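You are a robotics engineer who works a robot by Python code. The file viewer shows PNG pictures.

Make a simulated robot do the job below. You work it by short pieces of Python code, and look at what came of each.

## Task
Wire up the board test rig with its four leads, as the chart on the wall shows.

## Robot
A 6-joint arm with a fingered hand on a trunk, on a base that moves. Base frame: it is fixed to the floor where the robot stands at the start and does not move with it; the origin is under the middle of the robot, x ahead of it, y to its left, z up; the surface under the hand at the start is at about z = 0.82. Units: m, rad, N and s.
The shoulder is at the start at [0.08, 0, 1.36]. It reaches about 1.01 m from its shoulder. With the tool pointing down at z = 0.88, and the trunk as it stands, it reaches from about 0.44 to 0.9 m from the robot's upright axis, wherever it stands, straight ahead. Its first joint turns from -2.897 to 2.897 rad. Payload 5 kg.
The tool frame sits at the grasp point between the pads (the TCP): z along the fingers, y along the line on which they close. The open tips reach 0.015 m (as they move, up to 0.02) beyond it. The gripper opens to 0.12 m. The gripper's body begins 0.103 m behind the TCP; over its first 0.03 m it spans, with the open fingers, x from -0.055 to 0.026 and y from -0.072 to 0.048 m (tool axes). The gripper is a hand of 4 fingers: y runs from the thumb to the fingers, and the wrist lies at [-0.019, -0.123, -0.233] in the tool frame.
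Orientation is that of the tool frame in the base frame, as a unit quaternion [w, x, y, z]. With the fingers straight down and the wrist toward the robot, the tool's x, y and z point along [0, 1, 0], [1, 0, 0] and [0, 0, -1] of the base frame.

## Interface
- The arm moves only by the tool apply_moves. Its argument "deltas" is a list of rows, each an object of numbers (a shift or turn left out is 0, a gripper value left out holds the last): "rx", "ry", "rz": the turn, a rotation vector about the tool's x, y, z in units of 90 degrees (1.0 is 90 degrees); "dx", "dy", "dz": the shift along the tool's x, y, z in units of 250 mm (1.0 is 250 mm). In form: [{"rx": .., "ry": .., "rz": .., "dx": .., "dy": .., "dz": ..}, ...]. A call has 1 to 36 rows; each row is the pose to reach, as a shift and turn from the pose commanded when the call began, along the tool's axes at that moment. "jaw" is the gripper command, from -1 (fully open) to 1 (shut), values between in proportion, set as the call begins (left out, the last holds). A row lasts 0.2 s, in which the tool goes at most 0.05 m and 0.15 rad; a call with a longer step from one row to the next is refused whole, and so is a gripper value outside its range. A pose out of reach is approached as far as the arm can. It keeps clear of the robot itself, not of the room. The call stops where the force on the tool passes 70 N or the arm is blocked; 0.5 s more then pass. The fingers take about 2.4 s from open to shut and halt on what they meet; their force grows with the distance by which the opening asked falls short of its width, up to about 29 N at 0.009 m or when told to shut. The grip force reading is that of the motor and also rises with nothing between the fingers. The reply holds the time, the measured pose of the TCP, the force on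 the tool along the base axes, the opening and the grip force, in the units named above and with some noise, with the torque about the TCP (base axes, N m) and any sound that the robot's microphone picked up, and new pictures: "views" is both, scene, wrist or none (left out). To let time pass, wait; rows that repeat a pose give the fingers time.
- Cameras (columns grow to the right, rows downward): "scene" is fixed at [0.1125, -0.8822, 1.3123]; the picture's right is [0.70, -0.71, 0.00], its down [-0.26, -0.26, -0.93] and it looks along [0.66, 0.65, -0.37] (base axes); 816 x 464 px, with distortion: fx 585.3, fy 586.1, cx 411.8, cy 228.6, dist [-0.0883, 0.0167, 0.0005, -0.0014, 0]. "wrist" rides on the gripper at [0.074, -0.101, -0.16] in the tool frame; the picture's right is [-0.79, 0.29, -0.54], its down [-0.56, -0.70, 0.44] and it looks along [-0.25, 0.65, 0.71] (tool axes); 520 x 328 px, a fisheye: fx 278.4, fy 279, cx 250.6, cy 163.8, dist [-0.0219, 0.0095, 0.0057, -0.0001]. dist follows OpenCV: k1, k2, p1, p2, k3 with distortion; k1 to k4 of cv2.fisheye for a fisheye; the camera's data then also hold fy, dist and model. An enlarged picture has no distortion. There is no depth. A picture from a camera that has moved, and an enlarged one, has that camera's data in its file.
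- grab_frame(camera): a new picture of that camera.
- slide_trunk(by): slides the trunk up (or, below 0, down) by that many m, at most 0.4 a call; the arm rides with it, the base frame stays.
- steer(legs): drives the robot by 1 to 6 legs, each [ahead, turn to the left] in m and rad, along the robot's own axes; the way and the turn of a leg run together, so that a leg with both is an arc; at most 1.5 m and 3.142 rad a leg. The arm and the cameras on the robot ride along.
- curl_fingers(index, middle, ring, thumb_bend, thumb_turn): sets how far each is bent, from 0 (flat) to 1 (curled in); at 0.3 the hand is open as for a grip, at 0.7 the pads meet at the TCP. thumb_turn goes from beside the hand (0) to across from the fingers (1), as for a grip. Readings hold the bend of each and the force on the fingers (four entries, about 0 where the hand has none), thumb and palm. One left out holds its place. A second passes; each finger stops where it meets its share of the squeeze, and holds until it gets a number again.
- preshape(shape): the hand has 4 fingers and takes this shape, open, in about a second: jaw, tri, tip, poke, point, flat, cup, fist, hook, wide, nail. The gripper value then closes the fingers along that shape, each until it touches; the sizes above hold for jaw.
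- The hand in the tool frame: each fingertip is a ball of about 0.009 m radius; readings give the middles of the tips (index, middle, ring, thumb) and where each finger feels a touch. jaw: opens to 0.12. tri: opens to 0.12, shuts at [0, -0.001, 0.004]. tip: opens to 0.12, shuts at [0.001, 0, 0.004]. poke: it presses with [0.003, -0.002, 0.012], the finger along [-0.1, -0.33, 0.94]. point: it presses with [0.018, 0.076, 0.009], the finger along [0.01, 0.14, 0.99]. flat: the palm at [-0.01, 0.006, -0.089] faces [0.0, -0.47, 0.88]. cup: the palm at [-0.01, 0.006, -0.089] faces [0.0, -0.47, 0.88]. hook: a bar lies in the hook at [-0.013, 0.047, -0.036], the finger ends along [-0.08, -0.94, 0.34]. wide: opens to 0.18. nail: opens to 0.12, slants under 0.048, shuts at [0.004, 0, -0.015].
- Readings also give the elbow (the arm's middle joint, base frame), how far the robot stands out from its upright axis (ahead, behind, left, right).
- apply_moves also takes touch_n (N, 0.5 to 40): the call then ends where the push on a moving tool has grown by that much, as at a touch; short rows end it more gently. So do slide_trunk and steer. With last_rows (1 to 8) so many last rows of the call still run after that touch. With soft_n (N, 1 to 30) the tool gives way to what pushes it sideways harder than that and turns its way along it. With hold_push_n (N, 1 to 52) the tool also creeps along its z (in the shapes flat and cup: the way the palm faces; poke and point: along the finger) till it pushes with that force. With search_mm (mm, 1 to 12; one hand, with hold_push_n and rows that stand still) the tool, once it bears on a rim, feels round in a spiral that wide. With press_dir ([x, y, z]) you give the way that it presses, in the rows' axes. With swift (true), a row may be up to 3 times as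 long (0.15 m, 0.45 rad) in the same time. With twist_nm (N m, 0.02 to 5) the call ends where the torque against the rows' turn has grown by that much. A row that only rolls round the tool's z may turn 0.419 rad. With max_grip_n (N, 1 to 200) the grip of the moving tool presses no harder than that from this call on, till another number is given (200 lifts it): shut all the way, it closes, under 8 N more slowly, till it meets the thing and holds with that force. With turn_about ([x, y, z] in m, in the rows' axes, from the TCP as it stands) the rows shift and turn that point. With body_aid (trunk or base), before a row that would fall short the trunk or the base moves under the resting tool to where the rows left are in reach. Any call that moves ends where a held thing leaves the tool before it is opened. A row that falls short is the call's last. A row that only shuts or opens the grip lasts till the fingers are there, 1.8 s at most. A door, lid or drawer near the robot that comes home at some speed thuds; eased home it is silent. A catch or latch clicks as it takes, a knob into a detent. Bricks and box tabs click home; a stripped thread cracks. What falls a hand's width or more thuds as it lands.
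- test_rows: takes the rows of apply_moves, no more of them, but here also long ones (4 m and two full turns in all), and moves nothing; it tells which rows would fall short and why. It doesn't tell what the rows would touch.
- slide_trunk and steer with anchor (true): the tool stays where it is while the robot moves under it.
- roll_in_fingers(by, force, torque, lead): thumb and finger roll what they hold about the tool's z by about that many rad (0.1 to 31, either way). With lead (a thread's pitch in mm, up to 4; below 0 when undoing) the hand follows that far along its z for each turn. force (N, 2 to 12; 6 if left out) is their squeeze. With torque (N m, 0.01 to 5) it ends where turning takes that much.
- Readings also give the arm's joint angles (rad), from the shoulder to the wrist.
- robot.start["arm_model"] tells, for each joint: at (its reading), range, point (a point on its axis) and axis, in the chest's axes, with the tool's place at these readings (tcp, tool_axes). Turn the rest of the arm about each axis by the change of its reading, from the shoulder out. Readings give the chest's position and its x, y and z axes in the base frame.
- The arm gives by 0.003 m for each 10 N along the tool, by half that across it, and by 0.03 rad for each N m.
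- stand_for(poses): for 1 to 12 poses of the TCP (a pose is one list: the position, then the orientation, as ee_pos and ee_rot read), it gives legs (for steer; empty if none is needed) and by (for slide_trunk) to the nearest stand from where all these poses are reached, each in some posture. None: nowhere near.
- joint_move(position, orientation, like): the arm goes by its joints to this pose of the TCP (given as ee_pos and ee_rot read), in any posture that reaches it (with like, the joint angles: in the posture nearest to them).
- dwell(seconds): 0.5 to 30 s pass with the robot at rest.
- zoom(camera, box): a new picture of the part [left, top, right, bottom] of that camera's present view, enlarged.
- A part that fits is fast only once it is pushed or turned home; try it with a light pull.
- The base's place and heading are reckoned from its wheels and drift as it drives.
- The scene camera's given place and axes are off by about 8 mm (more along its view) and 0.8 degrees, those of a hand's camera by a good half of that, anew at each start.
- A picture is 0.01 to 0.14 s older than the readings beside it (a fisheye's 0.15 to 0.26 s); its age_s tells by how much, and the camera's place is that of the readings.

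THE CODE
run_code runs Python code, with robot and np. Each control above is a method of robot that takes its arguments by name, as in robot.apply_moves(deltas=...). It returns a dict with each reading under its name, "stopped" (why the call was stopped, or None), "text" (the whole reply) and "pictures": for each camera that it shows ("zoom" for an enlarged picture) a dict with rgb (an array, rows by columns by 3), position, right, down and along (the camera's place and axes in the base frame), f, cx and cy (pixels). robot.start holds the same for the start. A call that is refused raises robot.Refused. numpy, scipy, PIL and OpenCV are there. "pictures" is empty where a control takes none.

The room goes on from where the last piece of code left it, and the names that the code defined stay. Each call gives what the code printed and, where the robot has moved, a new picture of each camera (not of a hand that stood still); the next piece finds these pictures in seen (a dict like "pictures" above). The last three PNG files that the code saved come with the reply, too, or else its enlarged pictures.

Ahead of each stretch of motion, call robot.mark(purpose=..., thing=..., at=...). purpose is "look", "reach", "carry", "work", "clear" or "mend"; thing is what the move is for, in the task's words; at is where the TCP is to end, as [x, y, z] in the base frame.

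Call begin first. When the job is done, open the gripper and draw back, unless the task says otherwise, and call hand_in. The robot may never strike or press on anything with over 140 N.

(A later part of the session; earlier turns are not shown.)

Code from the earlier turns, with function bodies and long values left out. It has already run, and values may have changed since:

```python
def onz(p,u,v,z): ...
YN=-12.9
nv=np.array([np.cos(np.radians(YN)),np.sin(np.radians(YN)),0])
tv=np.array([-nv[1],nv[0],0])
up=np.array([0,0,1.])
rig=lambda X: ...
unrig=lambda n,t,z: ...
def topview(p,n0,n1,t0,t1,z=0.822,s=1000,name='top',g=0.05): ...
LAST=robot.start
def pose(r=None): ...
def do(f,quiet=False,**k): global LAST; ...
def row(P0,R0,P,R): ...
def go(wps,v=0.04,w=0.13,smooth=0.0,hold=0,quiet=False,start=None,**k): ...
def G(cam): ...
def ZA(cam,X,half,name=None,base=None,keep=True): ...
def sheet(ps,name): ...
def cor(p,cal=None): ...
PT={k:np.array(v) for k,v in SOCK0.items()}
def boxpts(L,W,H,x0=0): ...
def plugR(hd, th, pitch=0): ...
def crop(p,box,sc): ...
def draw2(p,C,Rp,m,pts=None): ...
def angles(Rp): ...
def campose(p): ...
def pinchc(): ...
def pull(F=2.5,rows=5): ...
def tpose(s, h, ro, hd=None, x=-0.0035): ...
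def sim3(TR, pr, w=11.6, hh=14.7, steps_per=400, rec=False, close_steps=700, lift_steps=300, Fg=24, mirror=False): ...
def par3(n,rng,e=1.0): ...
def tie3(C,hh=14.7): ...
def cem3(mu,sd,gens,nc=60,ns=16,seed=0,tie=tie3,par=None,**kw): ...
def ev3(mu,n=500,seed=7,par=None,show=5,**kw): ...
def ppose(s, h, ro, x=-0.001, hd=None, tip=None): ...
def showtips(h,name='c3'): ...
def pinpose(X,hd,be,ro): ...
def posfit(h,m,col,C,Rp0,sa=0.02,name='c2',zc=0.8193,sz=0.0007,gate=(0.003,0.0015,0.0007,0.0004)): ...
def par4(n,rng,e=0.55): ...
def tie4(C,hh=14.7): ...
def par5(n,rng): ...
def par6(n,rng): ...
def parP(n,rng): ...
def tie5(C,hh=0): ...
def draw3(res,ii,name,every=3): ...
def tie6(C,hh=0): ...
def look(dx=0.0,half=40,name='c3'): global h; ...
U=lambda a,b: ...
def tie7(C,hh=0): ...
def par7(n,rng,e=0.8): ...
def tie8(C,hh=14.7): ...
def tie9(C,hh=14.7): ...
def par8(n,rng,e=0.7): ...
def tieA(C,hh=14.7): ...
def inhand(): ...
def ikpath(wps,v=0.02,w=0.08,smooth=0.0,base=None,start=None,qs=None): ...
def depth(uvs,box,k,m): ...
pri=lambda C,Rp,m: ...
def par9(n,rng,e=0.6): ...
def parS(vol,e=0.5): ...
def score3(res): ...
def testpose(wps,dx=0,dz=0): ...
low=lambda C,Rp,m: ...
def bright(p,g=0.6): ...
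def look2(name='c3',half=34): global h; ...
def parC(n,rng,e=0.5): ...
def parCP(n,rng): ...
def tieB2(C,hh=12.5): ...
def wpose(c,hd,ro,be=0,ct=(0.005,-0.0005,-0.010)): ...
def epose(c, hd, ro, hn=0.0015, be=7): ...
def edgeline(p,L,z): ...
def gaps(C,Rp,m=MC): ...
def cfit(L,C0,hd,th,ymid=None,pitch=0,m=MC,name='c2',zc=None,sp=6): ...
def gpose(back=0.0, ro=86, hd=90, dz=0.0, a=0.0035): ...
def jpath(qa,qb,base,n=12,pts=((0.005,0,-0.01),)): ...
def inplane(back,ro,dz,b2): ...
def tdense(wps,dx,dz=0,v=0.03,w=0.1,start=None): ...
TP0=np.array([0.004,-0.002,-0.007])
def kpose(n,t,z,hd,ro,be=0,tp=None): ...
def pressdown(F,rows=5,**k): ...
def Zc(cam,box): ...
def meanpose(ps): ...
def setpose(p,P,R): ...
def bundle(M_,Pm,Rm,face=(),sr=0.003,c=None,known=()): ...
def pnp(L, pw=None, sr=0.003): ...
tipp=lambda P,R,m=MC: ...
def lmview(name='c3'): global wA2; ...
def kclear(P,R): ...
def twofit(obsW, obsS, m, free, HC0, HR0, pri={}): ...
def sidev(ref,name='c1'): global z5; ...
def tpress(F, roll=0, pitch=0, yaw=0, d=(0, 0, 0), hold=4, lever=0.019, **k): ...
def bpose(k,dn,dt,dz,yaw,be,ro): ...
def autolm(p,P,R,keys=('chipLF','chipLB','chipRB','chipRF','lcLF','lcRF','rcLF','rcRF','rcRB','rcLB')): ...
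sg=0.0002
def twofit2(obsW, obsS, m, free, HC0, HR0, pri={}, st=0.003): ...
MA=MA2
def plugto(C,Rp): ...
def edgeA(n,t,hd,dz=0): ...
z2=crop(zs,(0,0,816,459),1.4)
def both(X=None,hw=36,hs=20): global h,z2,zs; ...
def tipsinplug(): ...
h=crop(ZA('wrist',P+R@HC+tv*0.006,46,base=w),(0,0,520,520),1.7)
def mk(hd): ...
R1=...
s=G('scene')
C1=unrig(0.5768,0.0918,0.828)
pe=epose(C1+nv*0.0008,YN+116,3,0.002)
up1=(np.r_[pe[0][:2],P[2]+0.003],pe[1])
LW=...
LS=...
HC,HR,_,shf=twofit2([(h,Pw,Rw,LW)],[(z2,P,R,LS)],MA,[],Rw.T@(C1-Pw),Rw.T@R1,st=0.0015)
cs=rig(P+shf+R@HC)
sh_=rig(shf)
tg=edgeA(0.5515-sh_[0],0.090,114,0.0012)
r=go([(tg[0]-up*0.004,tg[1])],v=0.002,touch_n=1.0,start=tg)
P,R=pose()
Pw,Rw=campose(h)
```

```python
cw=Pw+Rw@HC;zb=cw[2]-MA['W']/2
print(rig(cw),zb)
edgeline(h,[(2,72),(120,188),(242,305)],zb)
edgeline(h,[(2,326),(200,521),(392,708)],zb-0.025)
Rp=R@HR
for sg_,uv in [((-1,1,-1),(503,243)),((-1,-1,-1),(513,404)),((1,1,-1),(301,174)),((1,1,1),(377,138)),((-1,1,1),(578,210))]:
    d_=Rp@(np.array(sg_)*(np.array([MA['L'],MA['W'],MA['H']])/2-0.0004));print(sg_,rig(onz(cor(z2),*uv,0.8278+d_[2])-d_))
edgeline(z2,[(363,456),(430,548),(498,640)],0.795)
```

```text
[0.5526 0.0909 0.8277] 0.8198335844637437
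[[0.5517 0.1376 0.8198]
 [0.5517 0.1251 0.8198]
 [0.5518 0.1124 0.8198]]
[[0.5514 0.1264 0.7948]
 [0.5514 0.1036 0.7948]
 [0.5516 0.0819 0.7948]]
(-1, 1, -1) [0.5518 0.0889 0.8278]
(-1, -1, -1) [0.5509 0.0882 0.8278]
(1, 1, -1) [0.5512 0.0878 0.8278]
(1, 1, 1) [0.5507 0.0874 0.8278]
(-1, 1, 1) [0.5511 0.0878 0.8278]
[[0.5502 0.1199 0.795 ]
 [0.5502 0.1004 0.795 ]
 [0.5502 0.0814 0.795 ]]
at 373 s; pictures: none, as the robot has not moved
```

```python
robot.mark(purpose='clear',thing='big blue plug',at=[float(x) for x in pose()[0]])
P,R=pose()
r=do(robot.apply_moves,deltas=[row(P,R,P+nv*0.0005,R)]*3,jaw=0.74)
w=G('wrist');h=crop(ZA('wrist',P+R@HC+tv*0.006,46,base=w),(0,0,520,520),1.7);Pw,Rw=campose(h);sheet([h,draw2(h,Pw+Rw@HC,Rw@HR,MA)],'c3')
print(r['fingertips'][::3])
```

```text
t 374.9 stop None rig [0.5561 0.0848 0.8136] F(rig) [0.6 0.4 0.4] M [0.01, -0.01, -0.02] open 0.0151 grip 0.2 q [0.22, 0.265, 0.0, 1.684, 0.304, -1.328, -0.257]
   > mean force: [-0.22, -0.19, 0.13]
   > joints allow a turn about the tool's z of: [1.92, -2.094]
[[0.0046, 0.0168, -0.0139], [0.0033, -0.0182, -0.0169]]
at 375 s; pictures: scene, wrist, c3.png
```

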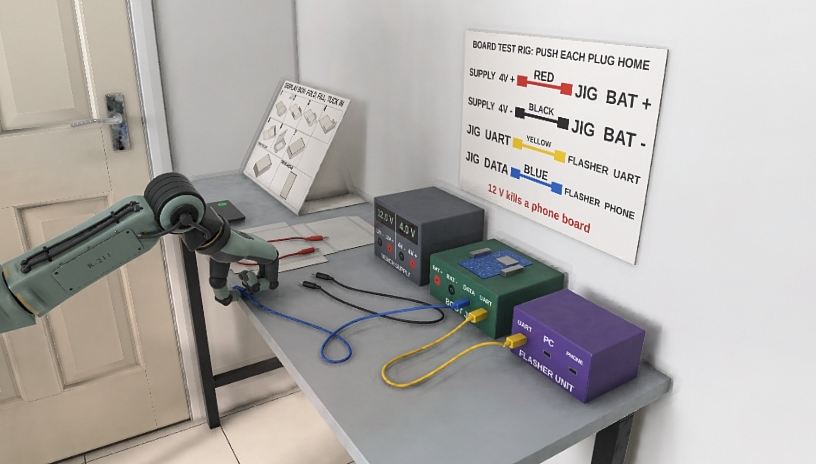

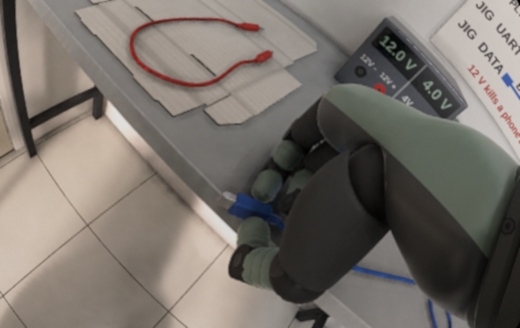

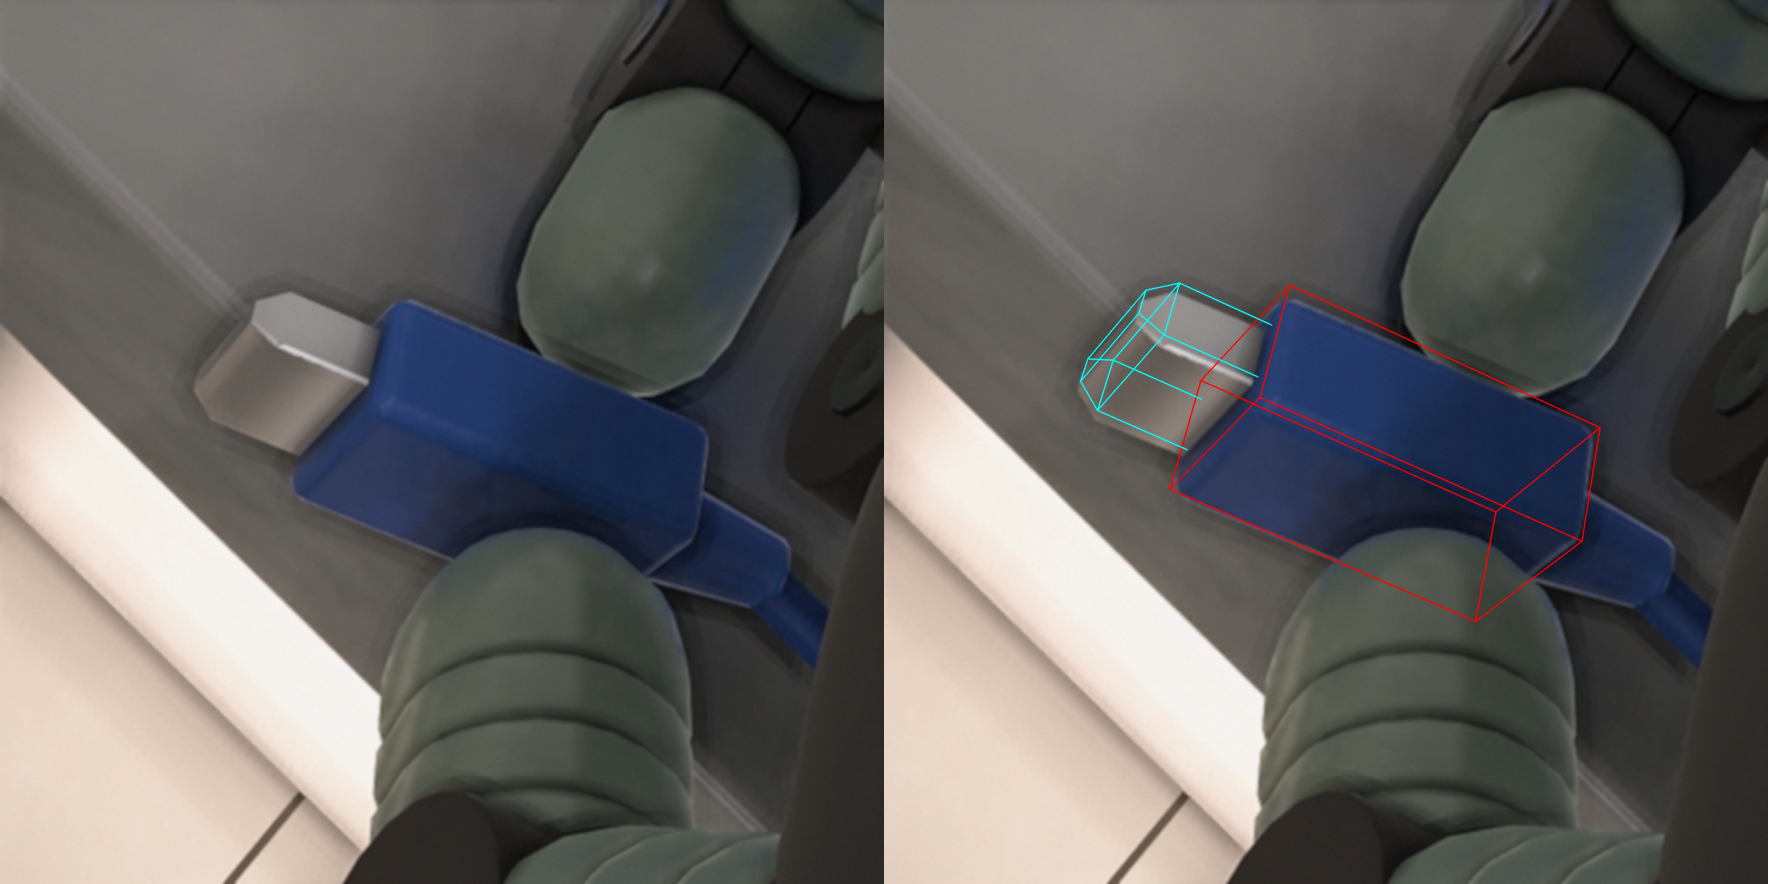

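```python
CE=unrig(0.5512,0.0906,0.828);RE=plugR(YN+114.5,0);NE=0.5500
robot.mark(purpose='reach',thing='big blue plug, flat grip at the bench edge',at=[float(x) for x in unrig(0.557,0.0868,0.828)])
P,R=pose();lift=[(P+up*0.012,R),(P+up*0.032-nv*0.008,R)]
fin=(unrig(0.5490,0.0870,0.8278),gpose(0,83)[1])
def mk(hd): return lift+[gpose(0.055,35,hd,0.018),gpose(0.042,68,hd,0.005),gpose(0.026,83,a=0.005,dz=0.000)]
good=[]
for hd in np.arange(96.7,98.6,0.2):
    n_,t_=tdense(mk(hd)+[fin],0,v=0.014,w=0.12)
    if 'every' in t_: good.append(hd)
print(n_,good)
if len(good)>=2:
    w1=mk(float(np.median(good)))+[fin]
    r=go(w1,v=0.014,w=0.12,hold=1,jaw=0.585);cur=fin
    both(CE-nv*0.006,36,22)
```

```text
18 [np.float64(97.30000000000001), np.float64(97.50000000000001), np.float64(97.70000000000002), np.float64(97.90000000000002), np.float64(98.10000000000002)]
t 379.1 stop None rig [0.5491 0.0882 0.8295] F(rig) [0.5 0.2 0.6] M [-0.01, 0.03, -0.02] open 0.0254 grip 0.1 q [0.01, 0.033, 0.0, 1.059, 0.213, 1.023, -0.222]
   > joints allow a turn about the tool's z of: [2.967, -2.443]
[[0.0038, 0.0217, -0.0146], [0.0028, -0.0228, -0.0179]] [0.0, 0.1, 0.1, 0.0, 0.0, 0.1] None
at 379 s; pictures: scene, wrist, c3.png, c1.png
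```

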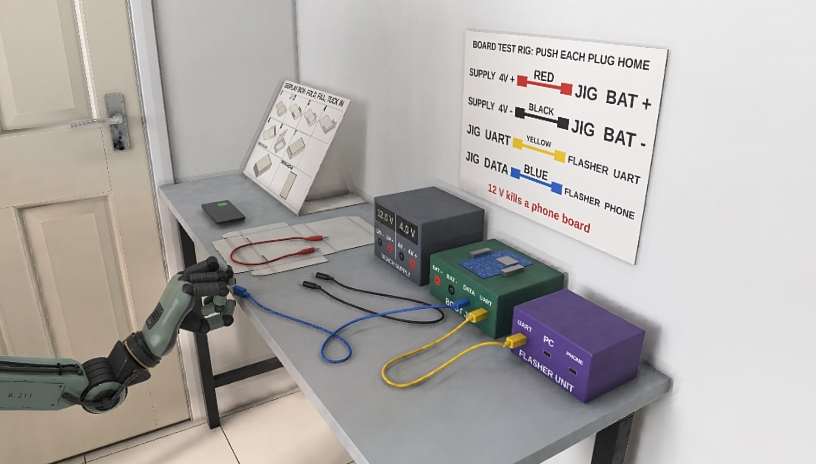

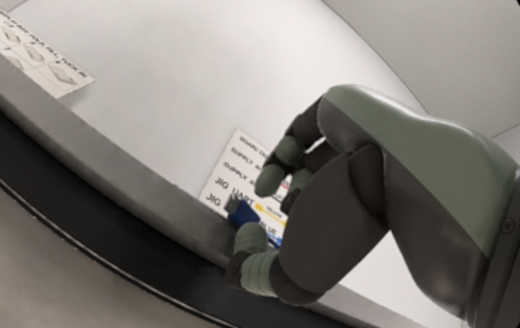

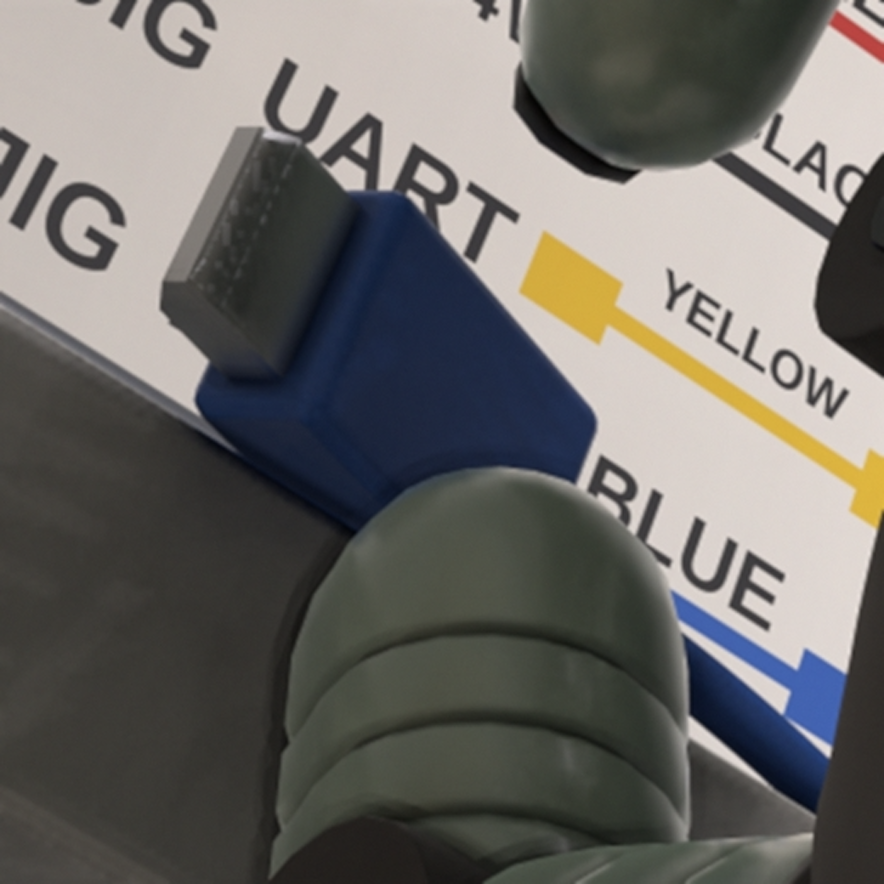

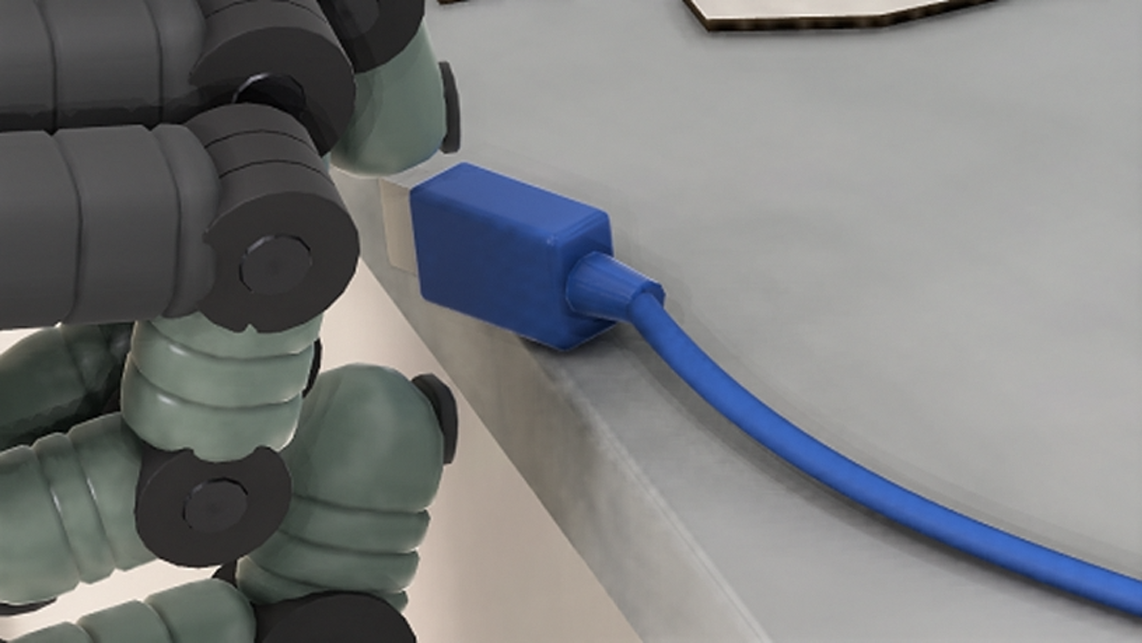

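```python
t1=(cur[0]+nv*0.005-up*0.0006-tv*0.0004,cur[1])
t2=(t1[0]+nv*0.009,cur[1])
r=go([t1],v=0.003,start=cur,touch_n=1.5)
if not r['stopped']: r=go([t2],v=0.0011,start=t1,touch_n=1.0,hold=1)
P,R=pose()
if r['stopped'] and abs(rig(P)[2]-0.8276)<0.0013 and rig(P)[0]>0.5555:
    r=do(robot.apply_moves,deltas=[row(P,R,P+nv*0.0003,R)]*8,jaw=1,max_grip_n=4.5)
both(CE-nv*0.004,36,20)
```

```text
t 379.9 stop None rig [0.5551 0.0872 0.8263] F(rig) [-0.2  0.4 -0.2] M [-0.02, 0.01, 0.01] open 0.0254 grip 0.1 q [0.014, 0.052, 0.0, 1.03, 0.209, 1.031, -0.216]
   > joints allow a turn about the tool's z of: [2.967, -2.443]
t 381.5 stop stopped in row 5: the force on the tool changed by as much as was asked; the commanded pose now lies on the row's line, as far along as the tool got rig [0.558  0.0883 0.8283] F(rig) [ 0.  -0.1  0.5] M [-0.04, 0.04, 0.01] open 0.0255 grip 0.1 q [0.016, 0.059, 0.0, 1.023, 0.208, 1.03, -0.213]
   > joints allow a turn about the tool's z of: [2.967, -2.443]
   > stopped in row 5: the force on the tool changed by as much as was asked; the commanded pose now lies on the row's line, as far along as the tool got
t 383.9 stop None rig [0.558  0.0882 0.8288] F(rig) [-0.3  0.5  2.8] M [-0.04, 0.03, 0.02] open 0.0113 grip 4.1 q [0.017, 0.059, 0.0, 1.025, 0.208, 1.028, -0.213]
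   > mean force: [-0.74, -0.15, 2.12]
   > touch: [[0.0, 0.0069, -0.0086], -, -, [0.0019, -0.009, -0.0099]]
   > joints allow a turn about the tool's z of: [2.967, -2.443]
[[0.0051, 0.0137, -0.0134], [0.0033, -0.0169, -0.0169]] [4.8, 0.0, 0.0, 0.0, 2.6, 0.0] [[0.0, 0.0069, -0.0086], None, None, [0.0019, -0.009, -0.0099]]
at 384 s; pictures: scene, wrist, c3.png, c1.png
```

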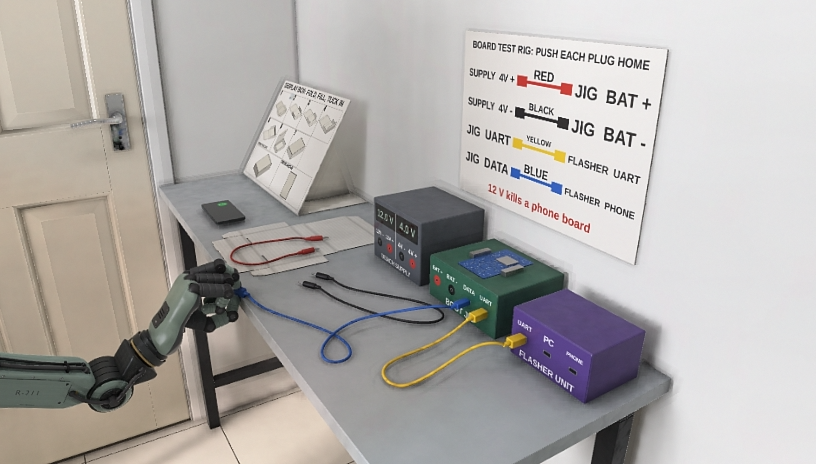

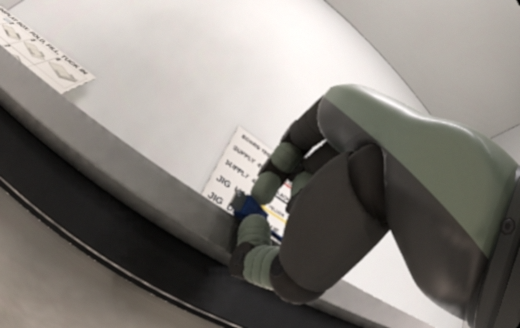

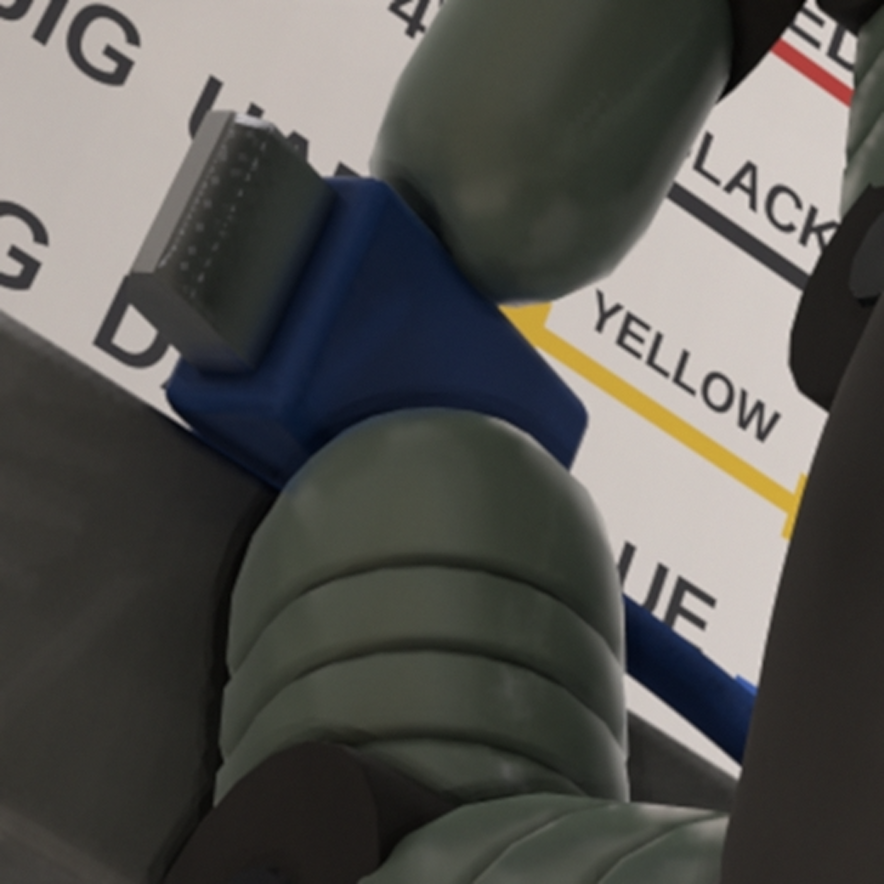

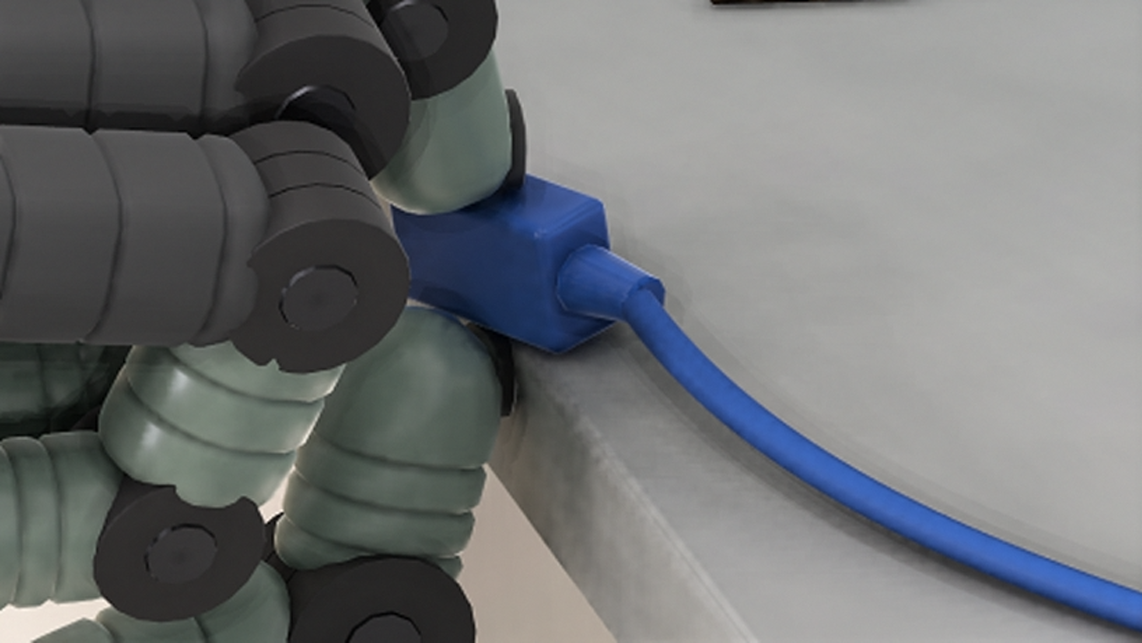

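```python
Pw,Rw=campose(h);P,R=pose()
LW=[('c',(1,1,-1),(378,181),0.0003),('c',(1,-1,-1),(282,405),0.0004),('c',(1,-1,1),(168,394),0.0003),('c',(-1,1,-1),(585,415),0.0003),('sh',(1,-1),(273,125),0.0003),('sh',(-1,1),(129,302),0.0003),('tip',(-1,1),(131,273),0.0003),('tip',(1,1),(210,112),0.0003)]
LS=[('c',(-1,-1,-1),(556,352),0.0004),('c',(-1,1,1),(601,200),0.0004),('c',(-1,1,-1),(538,232),0.0004),('boot',1,(643,298),0.0005)]
HC,HR,_,shf=twofit2([(h,Pw,Rw,LW)],[(z2,P,R,LS)],MA,[],Rw.T@(CE-Pw),Rw.T@RE,st=0.0015)
inhand();print(angles(R@HR),'top leans out',np.degrees(np.arcsin((R@HR)[2,2])),rig(P+R@HC));tipsinplug()
def ext(P,R):
    C,Rp=P+R@HC,R@HR;B=np.array([rig(x) for x in C+boxpts(MA['L'],MA['W'],MA['H'])@Rp.T]);be=rig(C-Rp[:,0]*(MA['L']/2+0.010))
    print('body n max %.4f z %.4f..%.4f boot end'%(B[:,0].max(),B[:,2].min(),B[:,2].max()),be)
ext(P,R)
R89=gpose(0,89)[1];c_=P+R@TP0
for dn,dz in((-0.017,0.002),(-0.017,-0.013)):
    ext(c_+nv*dn+up*dz-R89@TP0,R89)
wE=[(P+up*0.002-nv*0.002,R),(P+up*0.002-nv*0.013,R),(c_-nv*0.017-up*0.002-R89@TP0,R89),(c_-nv*0.016-up*0.013-R89@TP0,R89)]
print(tdense(wE+[(wE[-1][0]+nv*0.02,R89)],0,v=0.004,w=0.04))
```

```text
{} sd [0.55 0.8  1.11] [1.2 0.9 0.6] shift [-0.2 -1.2 -2.4] res [ 0.6  0.3  0.2 -0.1 -0.3  0.6  0.   0.1  0.2 -0.7 -0.1  0.3 -0.2  0.  -0.3 -0.2 -0.2 -0.6 -0.3 -0.   0.4 -0.   0.   0.3 -0.3 -0.8 -1.6]
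HC [ 3.3 -0.2 -6.2] in-hand yaw(left) 3.4 lean -24.1 alpha 81.6
yaw(rig) 114.4 pitch -0.3 left side up 88.6 top leans out 1.3427437533749134 [0.5518 0.0915 0.8293]
ball [ 3.8 14.8 -3.9] touch [-2.4  7.4 -2.6]
ball [  5.3 -14.9 -11.9] touch [ 0.7 -8.1 -5.1]
body n max 0.5616 z 0.8213..0.8373 boot end [0.5613 0.0708 0.8294]
body n max 0.5452 z 0.8225..0.8404 boot end [0.544  0.0707 0.8325]
body n max 0.5452 z 0.8075..0.8254 boot end [0.544  0.0707 0.8175]
(16, 'every row is in reach')
at 384 s; pictures: scene, wrist
```

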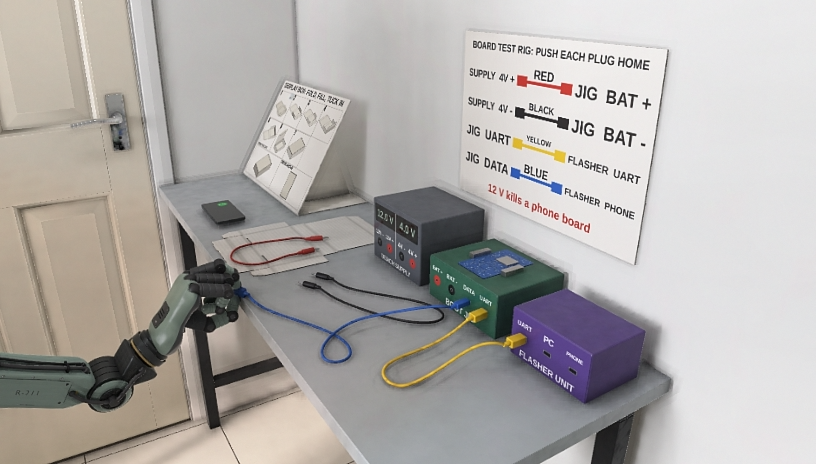

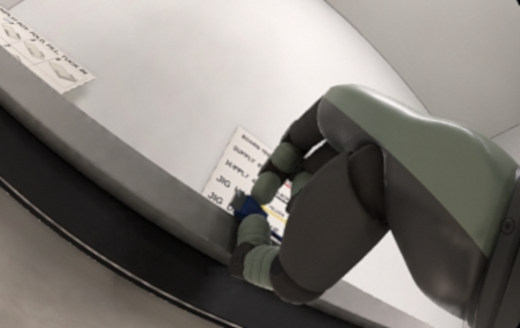

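```python
robot.mark(purpose='work',thing='big blue plug, pushed deep into the pinch against the bench edge',at=[float(x) for x in wE[-1][0]+nv*0.015])
r=go(wE,v=0.0045,w=0.04,smooth=0.4);cur=wE[-1]
print(r['finger forces'],r['touch'] if 'touch' in r else None)
if not r['stopped']:
    t2=(cur[0]+nv*0.018,cur[1])
    r=go([t2],v=0.0014,start=cur,touch_n=2.0,hold=1)
both(unrig(0.546,0.09,0.816),38,20)
```

```text
t 386.2 stop None rig [0.5405 0.0873 0.815 ] F(rig) [ 0.4 -0.6  0.3] M [0.0, -0.01, 0.02] open 0.0102 grip 4.1 q [0.009, 0.138, 0.0, 0.778, 0.185, 1.3, -0.18]
   > touch: [[-0.0008, 0.0063, -0.0081], -, -, [0.0018, -0.0105, -0.0087]]
   > joints allow a turn about the tool's z of: [3.142, -2.618]
[3.3, 0.0, 0.0, 0.0, 3.3, 0.1] [[-0.0008, 0.0063, -0.0081], None, None, [0.0018, -0.0105, -0.0087]]
t 388.8 stop stopped in row 9: the force on the tool changed by as much as was asked; the commanded pose now lies on the row's line, as far along as the tool got rig [0.5499 0.0857 0.8156] F(rig) [-0.5 -0.3 -0.1] M [0.0, 0.0, 0.04] open 0.0108 grip 4.6 q [0.016, 0.164, 0.0, 0.74, 0.178, 1.309, -0.173]
   > touch: [[0.0014, 0.0062, -0.0086], -, -, [0.0024, -0.0101, -0.0085]]
   > joints allow a turn about the tool's z of: [3.142, -2.618]
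   > stopped in row 9: the force on the tool changed by as much as was asked; the commanded pose now lies on the row's line, as far along as the tool got
[[0.0051, 0.0116, -0.0152], [0.0033, -0.0169, -0.0169]] [2.6, 0.1, 0.0, 0.0, 3.5, 0.1] [[0.0014, 0.0062, -0.0086], None, None, [0.0024, -0.0101, -0.0085]]
at 389 s; pictures: scene, wrist, c3.png, c1.png
```

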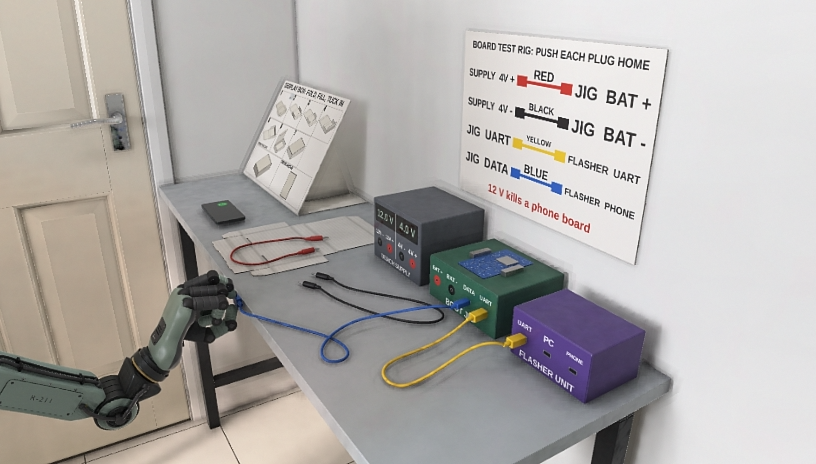

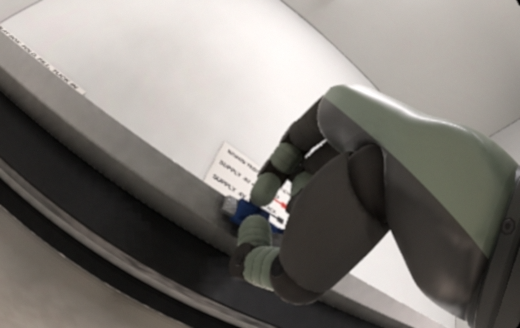

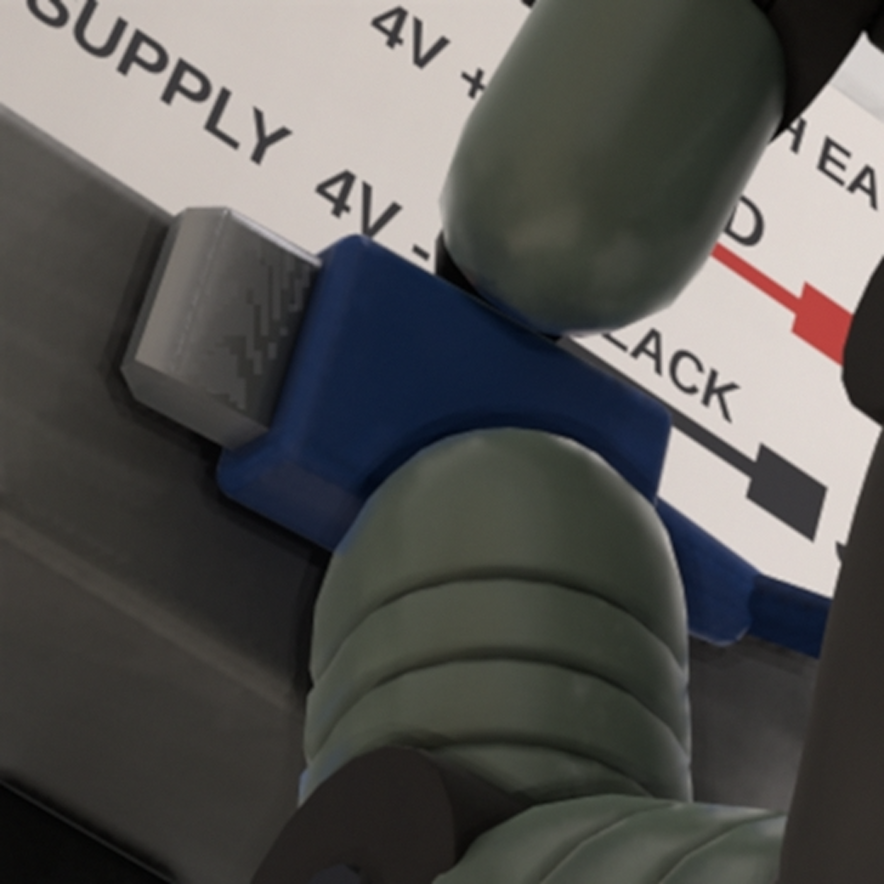

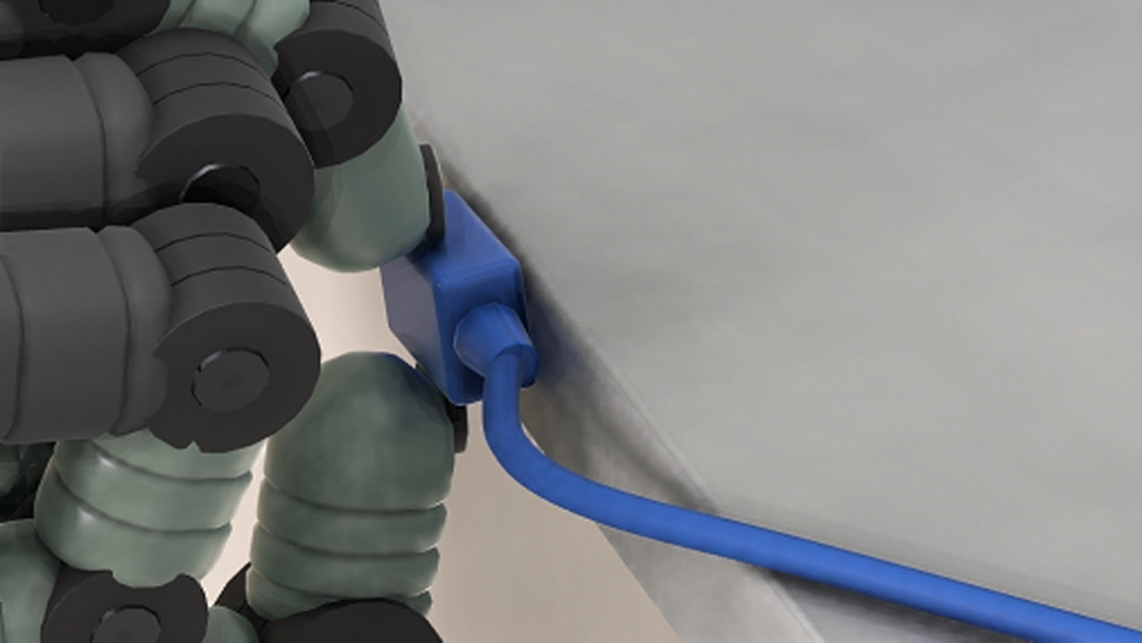

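```python
P,R=pose();d=-up*0.002
pl=[(P,R)]*2+[(P+d*u,R) for u in (0.33,0.66,1,1,1,1)]
r=do(robot.apply_moves,deltas=[row(P,R,p_,R_) for p_,R_ in pl],jaw=0.745,hold_push_n=3.5,press_dir=[float(x) for x in R.T@nv])
print('moved',((rig(pose()[0])-rig(P))*1000).round(1))
both(unrig(0.546,0.09,0.815),38,20)
```

```text
t 391.3 stop None rig [0.557  0.0864 0.8134] F(rig) [-1.4  0.2 -0.4] M [0.01, 0.03, 0.01] open 0.0164 grip 0.1 q [0.019, 0.195, 0.0, 0.686, 0.175, 1.332, -0.166]
   > mean force: [-0.67, 0.1, -0.07]
   > touch: [[0.004, 0.0069, -0.0147], -, -, [0.0011, -0.0116, -0.0098]]
   > joints allow a turn about the tool's z of: [3.142, -2.618]
moved [ 7.   0.7 -2.2]
[[0.0048, 0.0147, -0.0166], [0.0028, -0.0193, -0.0169]] [0.4, 0.0, 0.1, 0.0, 1.5, 0.1] [[0.004, 0.0069, -0.0147], None, None, [0.0011, -0.0116, -0.0098]]
at 391 s; pictures: scene, wrist, c3.png, c1.png
```

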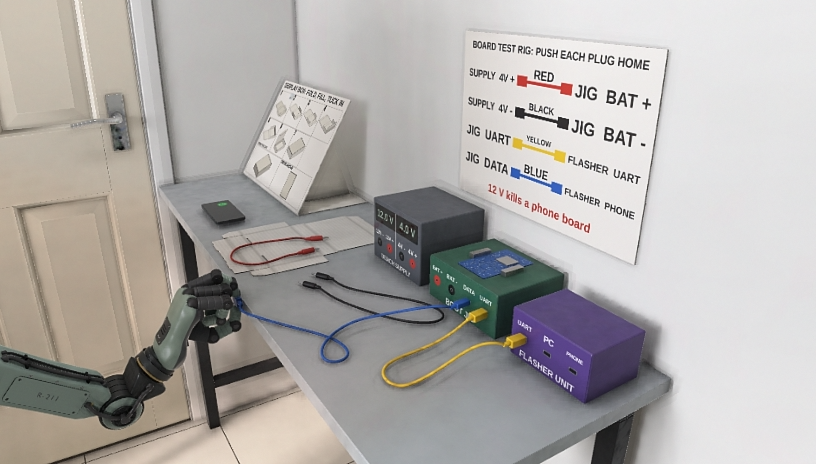

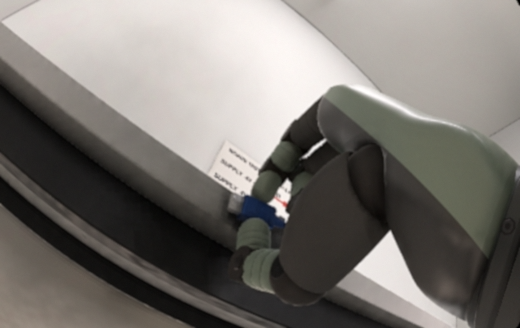

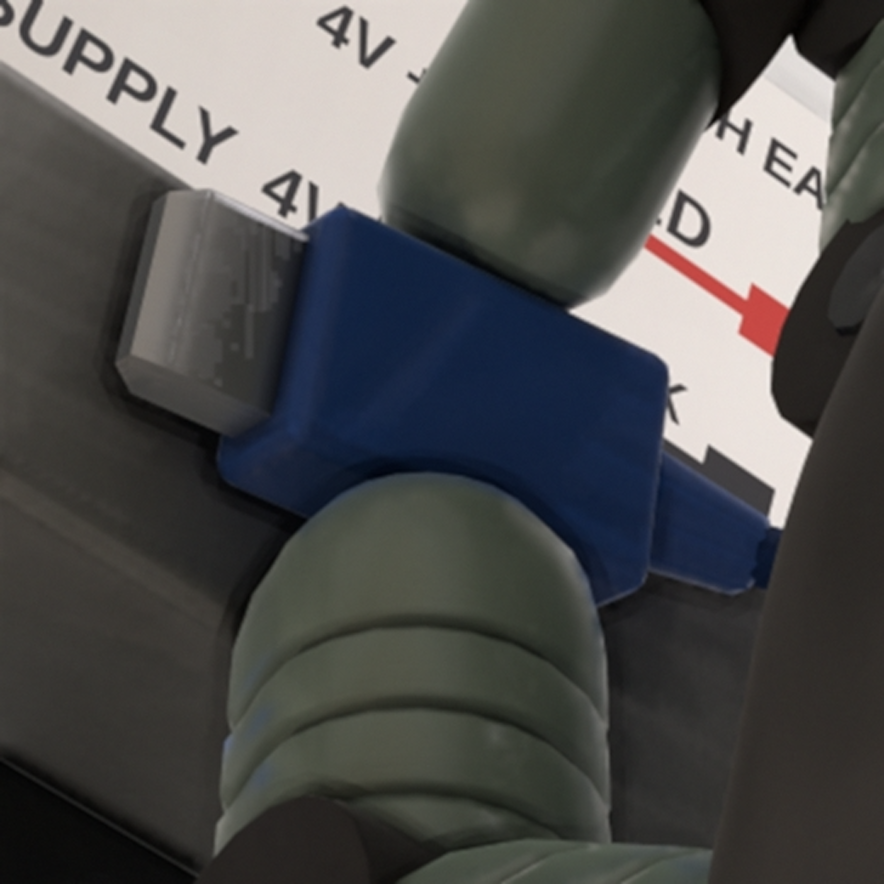

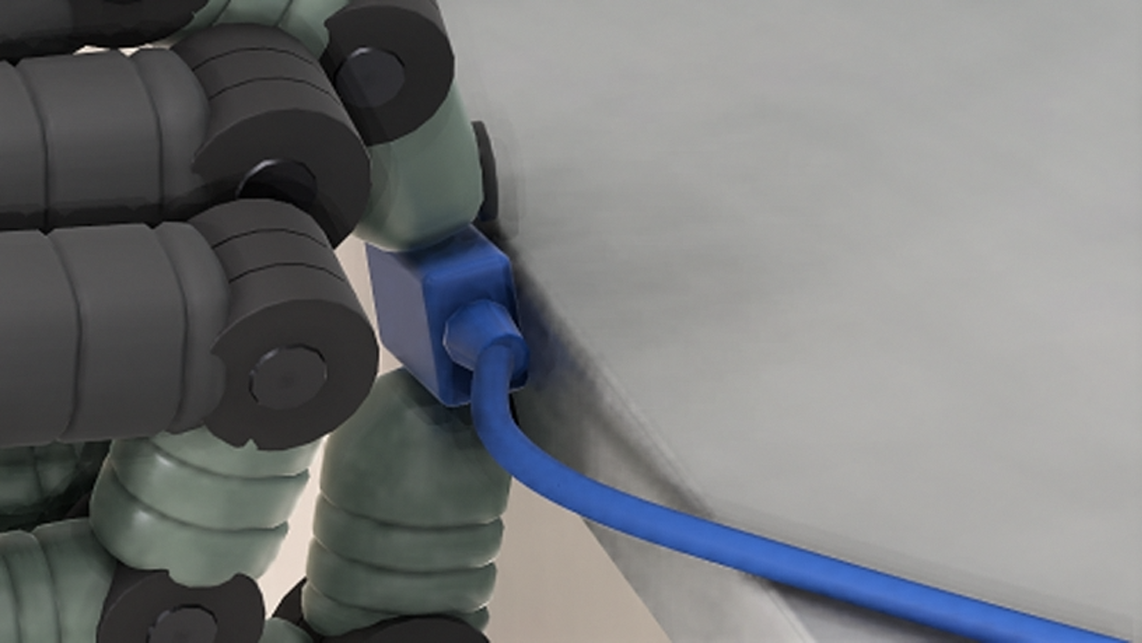

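```python
r=do(robot.apply_moves,deltas=[{}]*5,jaw=1,max_grip_n=10)
both(unrig(0.546,0.09,0.815),38,20)
```

```text
t 392.8 stop None rig [0.5568 0.0864 0.8137] F(rig) [-2.2  0.1  2. ] M [0.01, 0.06, -0.02] open 0.0118 grip 9.9 q [0.019, 0.195, 0.0, 0.688, 0.175, 1.332, -0.166]
   > mean force: [-1.79, 0.67, 0.59]
   > touch: [[0.0019, 0.0054, -0.0124], -, -, [0.0045, -0.0099, -0.0172]]
   > joints allow a turn about the tool's z of: [3.142, -2.618]
[[0.0045, 0.0126, -0.0149], [0.0031, -0.0166, -0.0179]] [8.4, 0.0, 0.0, 0.1, 7.2, 0.0] [[0.0019, 0.0054, -0.0124], None, None, [0.0045, -0.0099, -0.0172]]
at 393 s; pictures: scene, wrist, c3.png, c1.png
```

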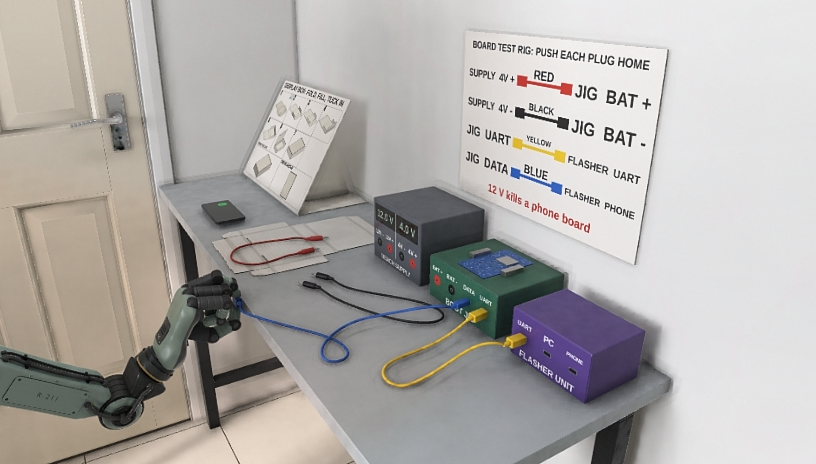

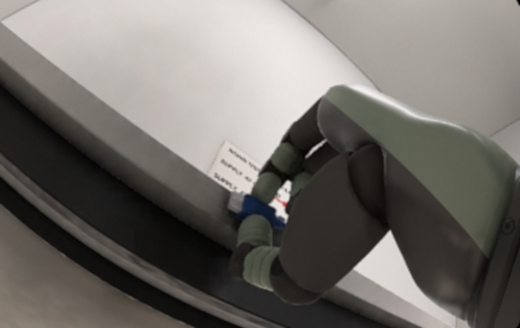

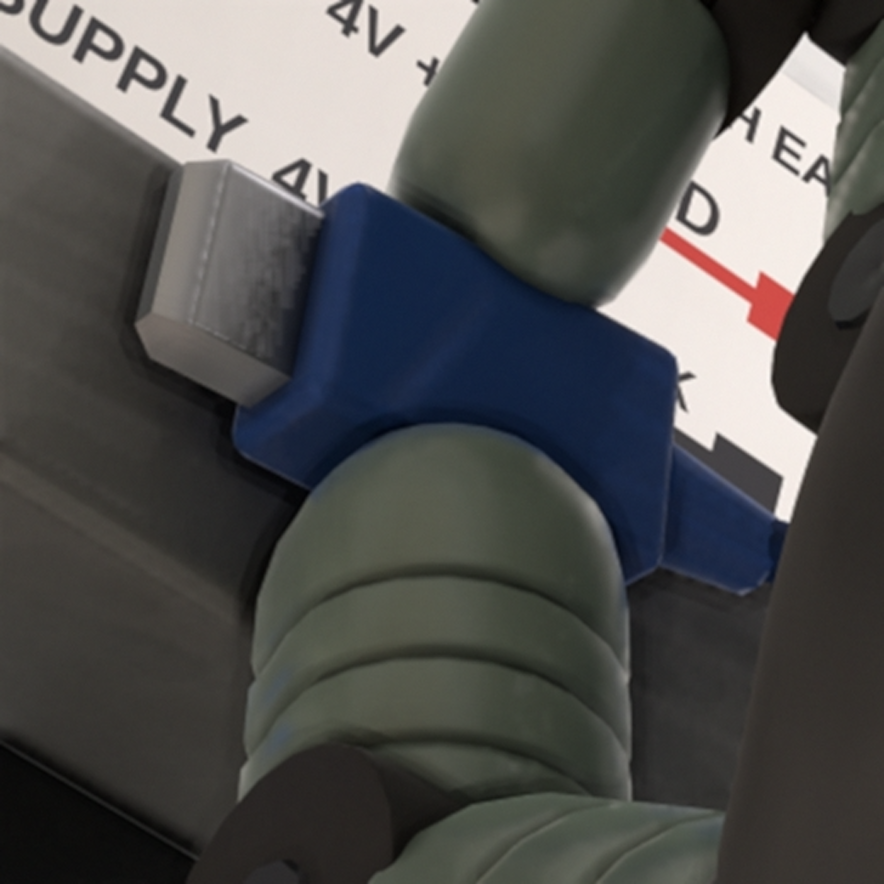

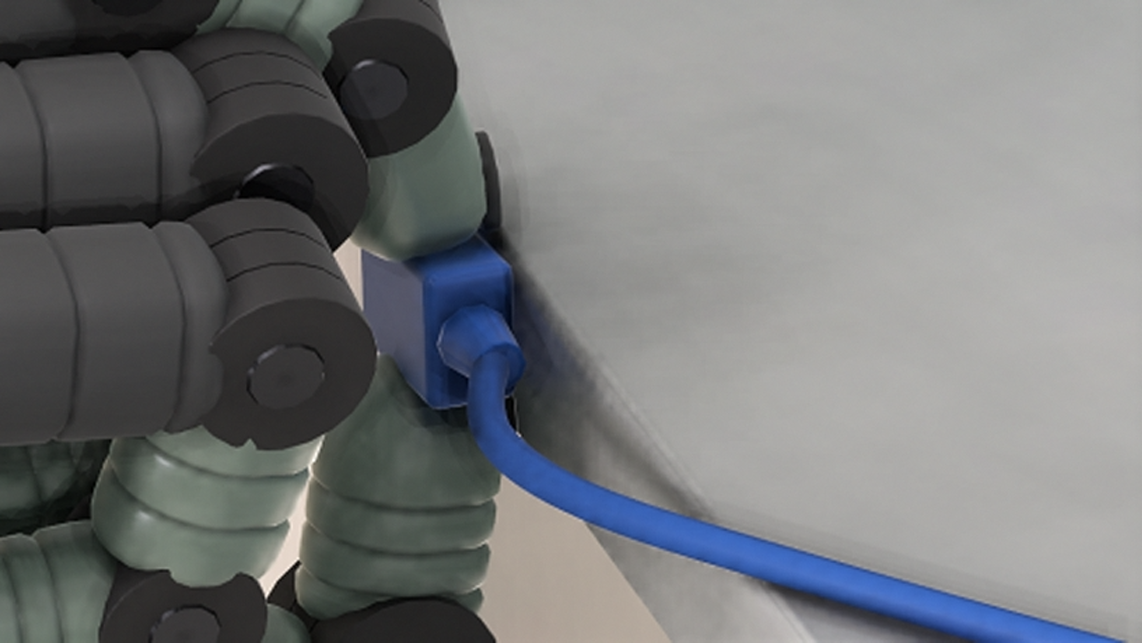

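```python
P,R=pose();k0=rig(P+R@TP0);print(k0)
def mk(hd): return [kpose(k0[0]-0.005,k0[1],k0[2]+0.002,90,89),kpose(k0[0]-0.006,k0[1],0.840,92,85),kpose(k0[0]-0.003,k0[1],0.864,hd,70),kpose(k0[0]+0.010,k0[1],0.872,hd,35),kpose(0.580,k0[1]-0.004,0.878,97,2,7)]
good=[]
for hd in np.arange(96.4,99.5,0.2):
    n_,t_=tdense(mk(hd),0,v=0.010,w=0.11)
    if 'every' in t_: good.append(hd)
print(n_,good)
if len(good)>=2:
    w1=mk(float(np.median(good)));robot.mark(purpose='carry',thing='big blue plug to FLASHER PHONE',at=[float(x) for x in PT['phone']-nv*0.015-up*0.012])
    r=go(w1,v=0.010,w=0.11,hold=1,max_grip_n=14);cur=w1[-1]
    both(pinchc()-up*0.005+pose()[1][:,0]*0.004,38,20)
```

```text
[0.5498 0.0904 0.8118]
19 [np.float64(96.60000000000001), np.float64(96.80000000000001), np.float64(97.00000000000001), np.float64(97.20000000000002), np.float64(97.40000000000002)]
t 397.0 stop None rig [0.5851 0.083  0.8722] F(rig) [0.1 0.1 0.7] M [0.0, -0.02, -0.04] open 0.0087 grip 14.5 q [0.176, 0.339, 0.0, 1.751, 0.148, -1.408, -0.007]
   > touch: [[0.004, 0.0053, -0.0144], -, -, [0.0031, -0.0099, -0.0158]]
   > joints allow a turn about the tool's z of: [1.571, -2.269]
[[0.0051, 0.0121, -0.0145], [0.0032, -0.0179, -0.0169]] [11.9, 0.1, 0.0, 0.0, 12.0, 0.0] [[0.004, 0.0053, -0.0144], None, None, [0.0031, -0.0099, -0.0158]]
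at 397 s; pictures: scene, wrist, c3.png, c1.png
```

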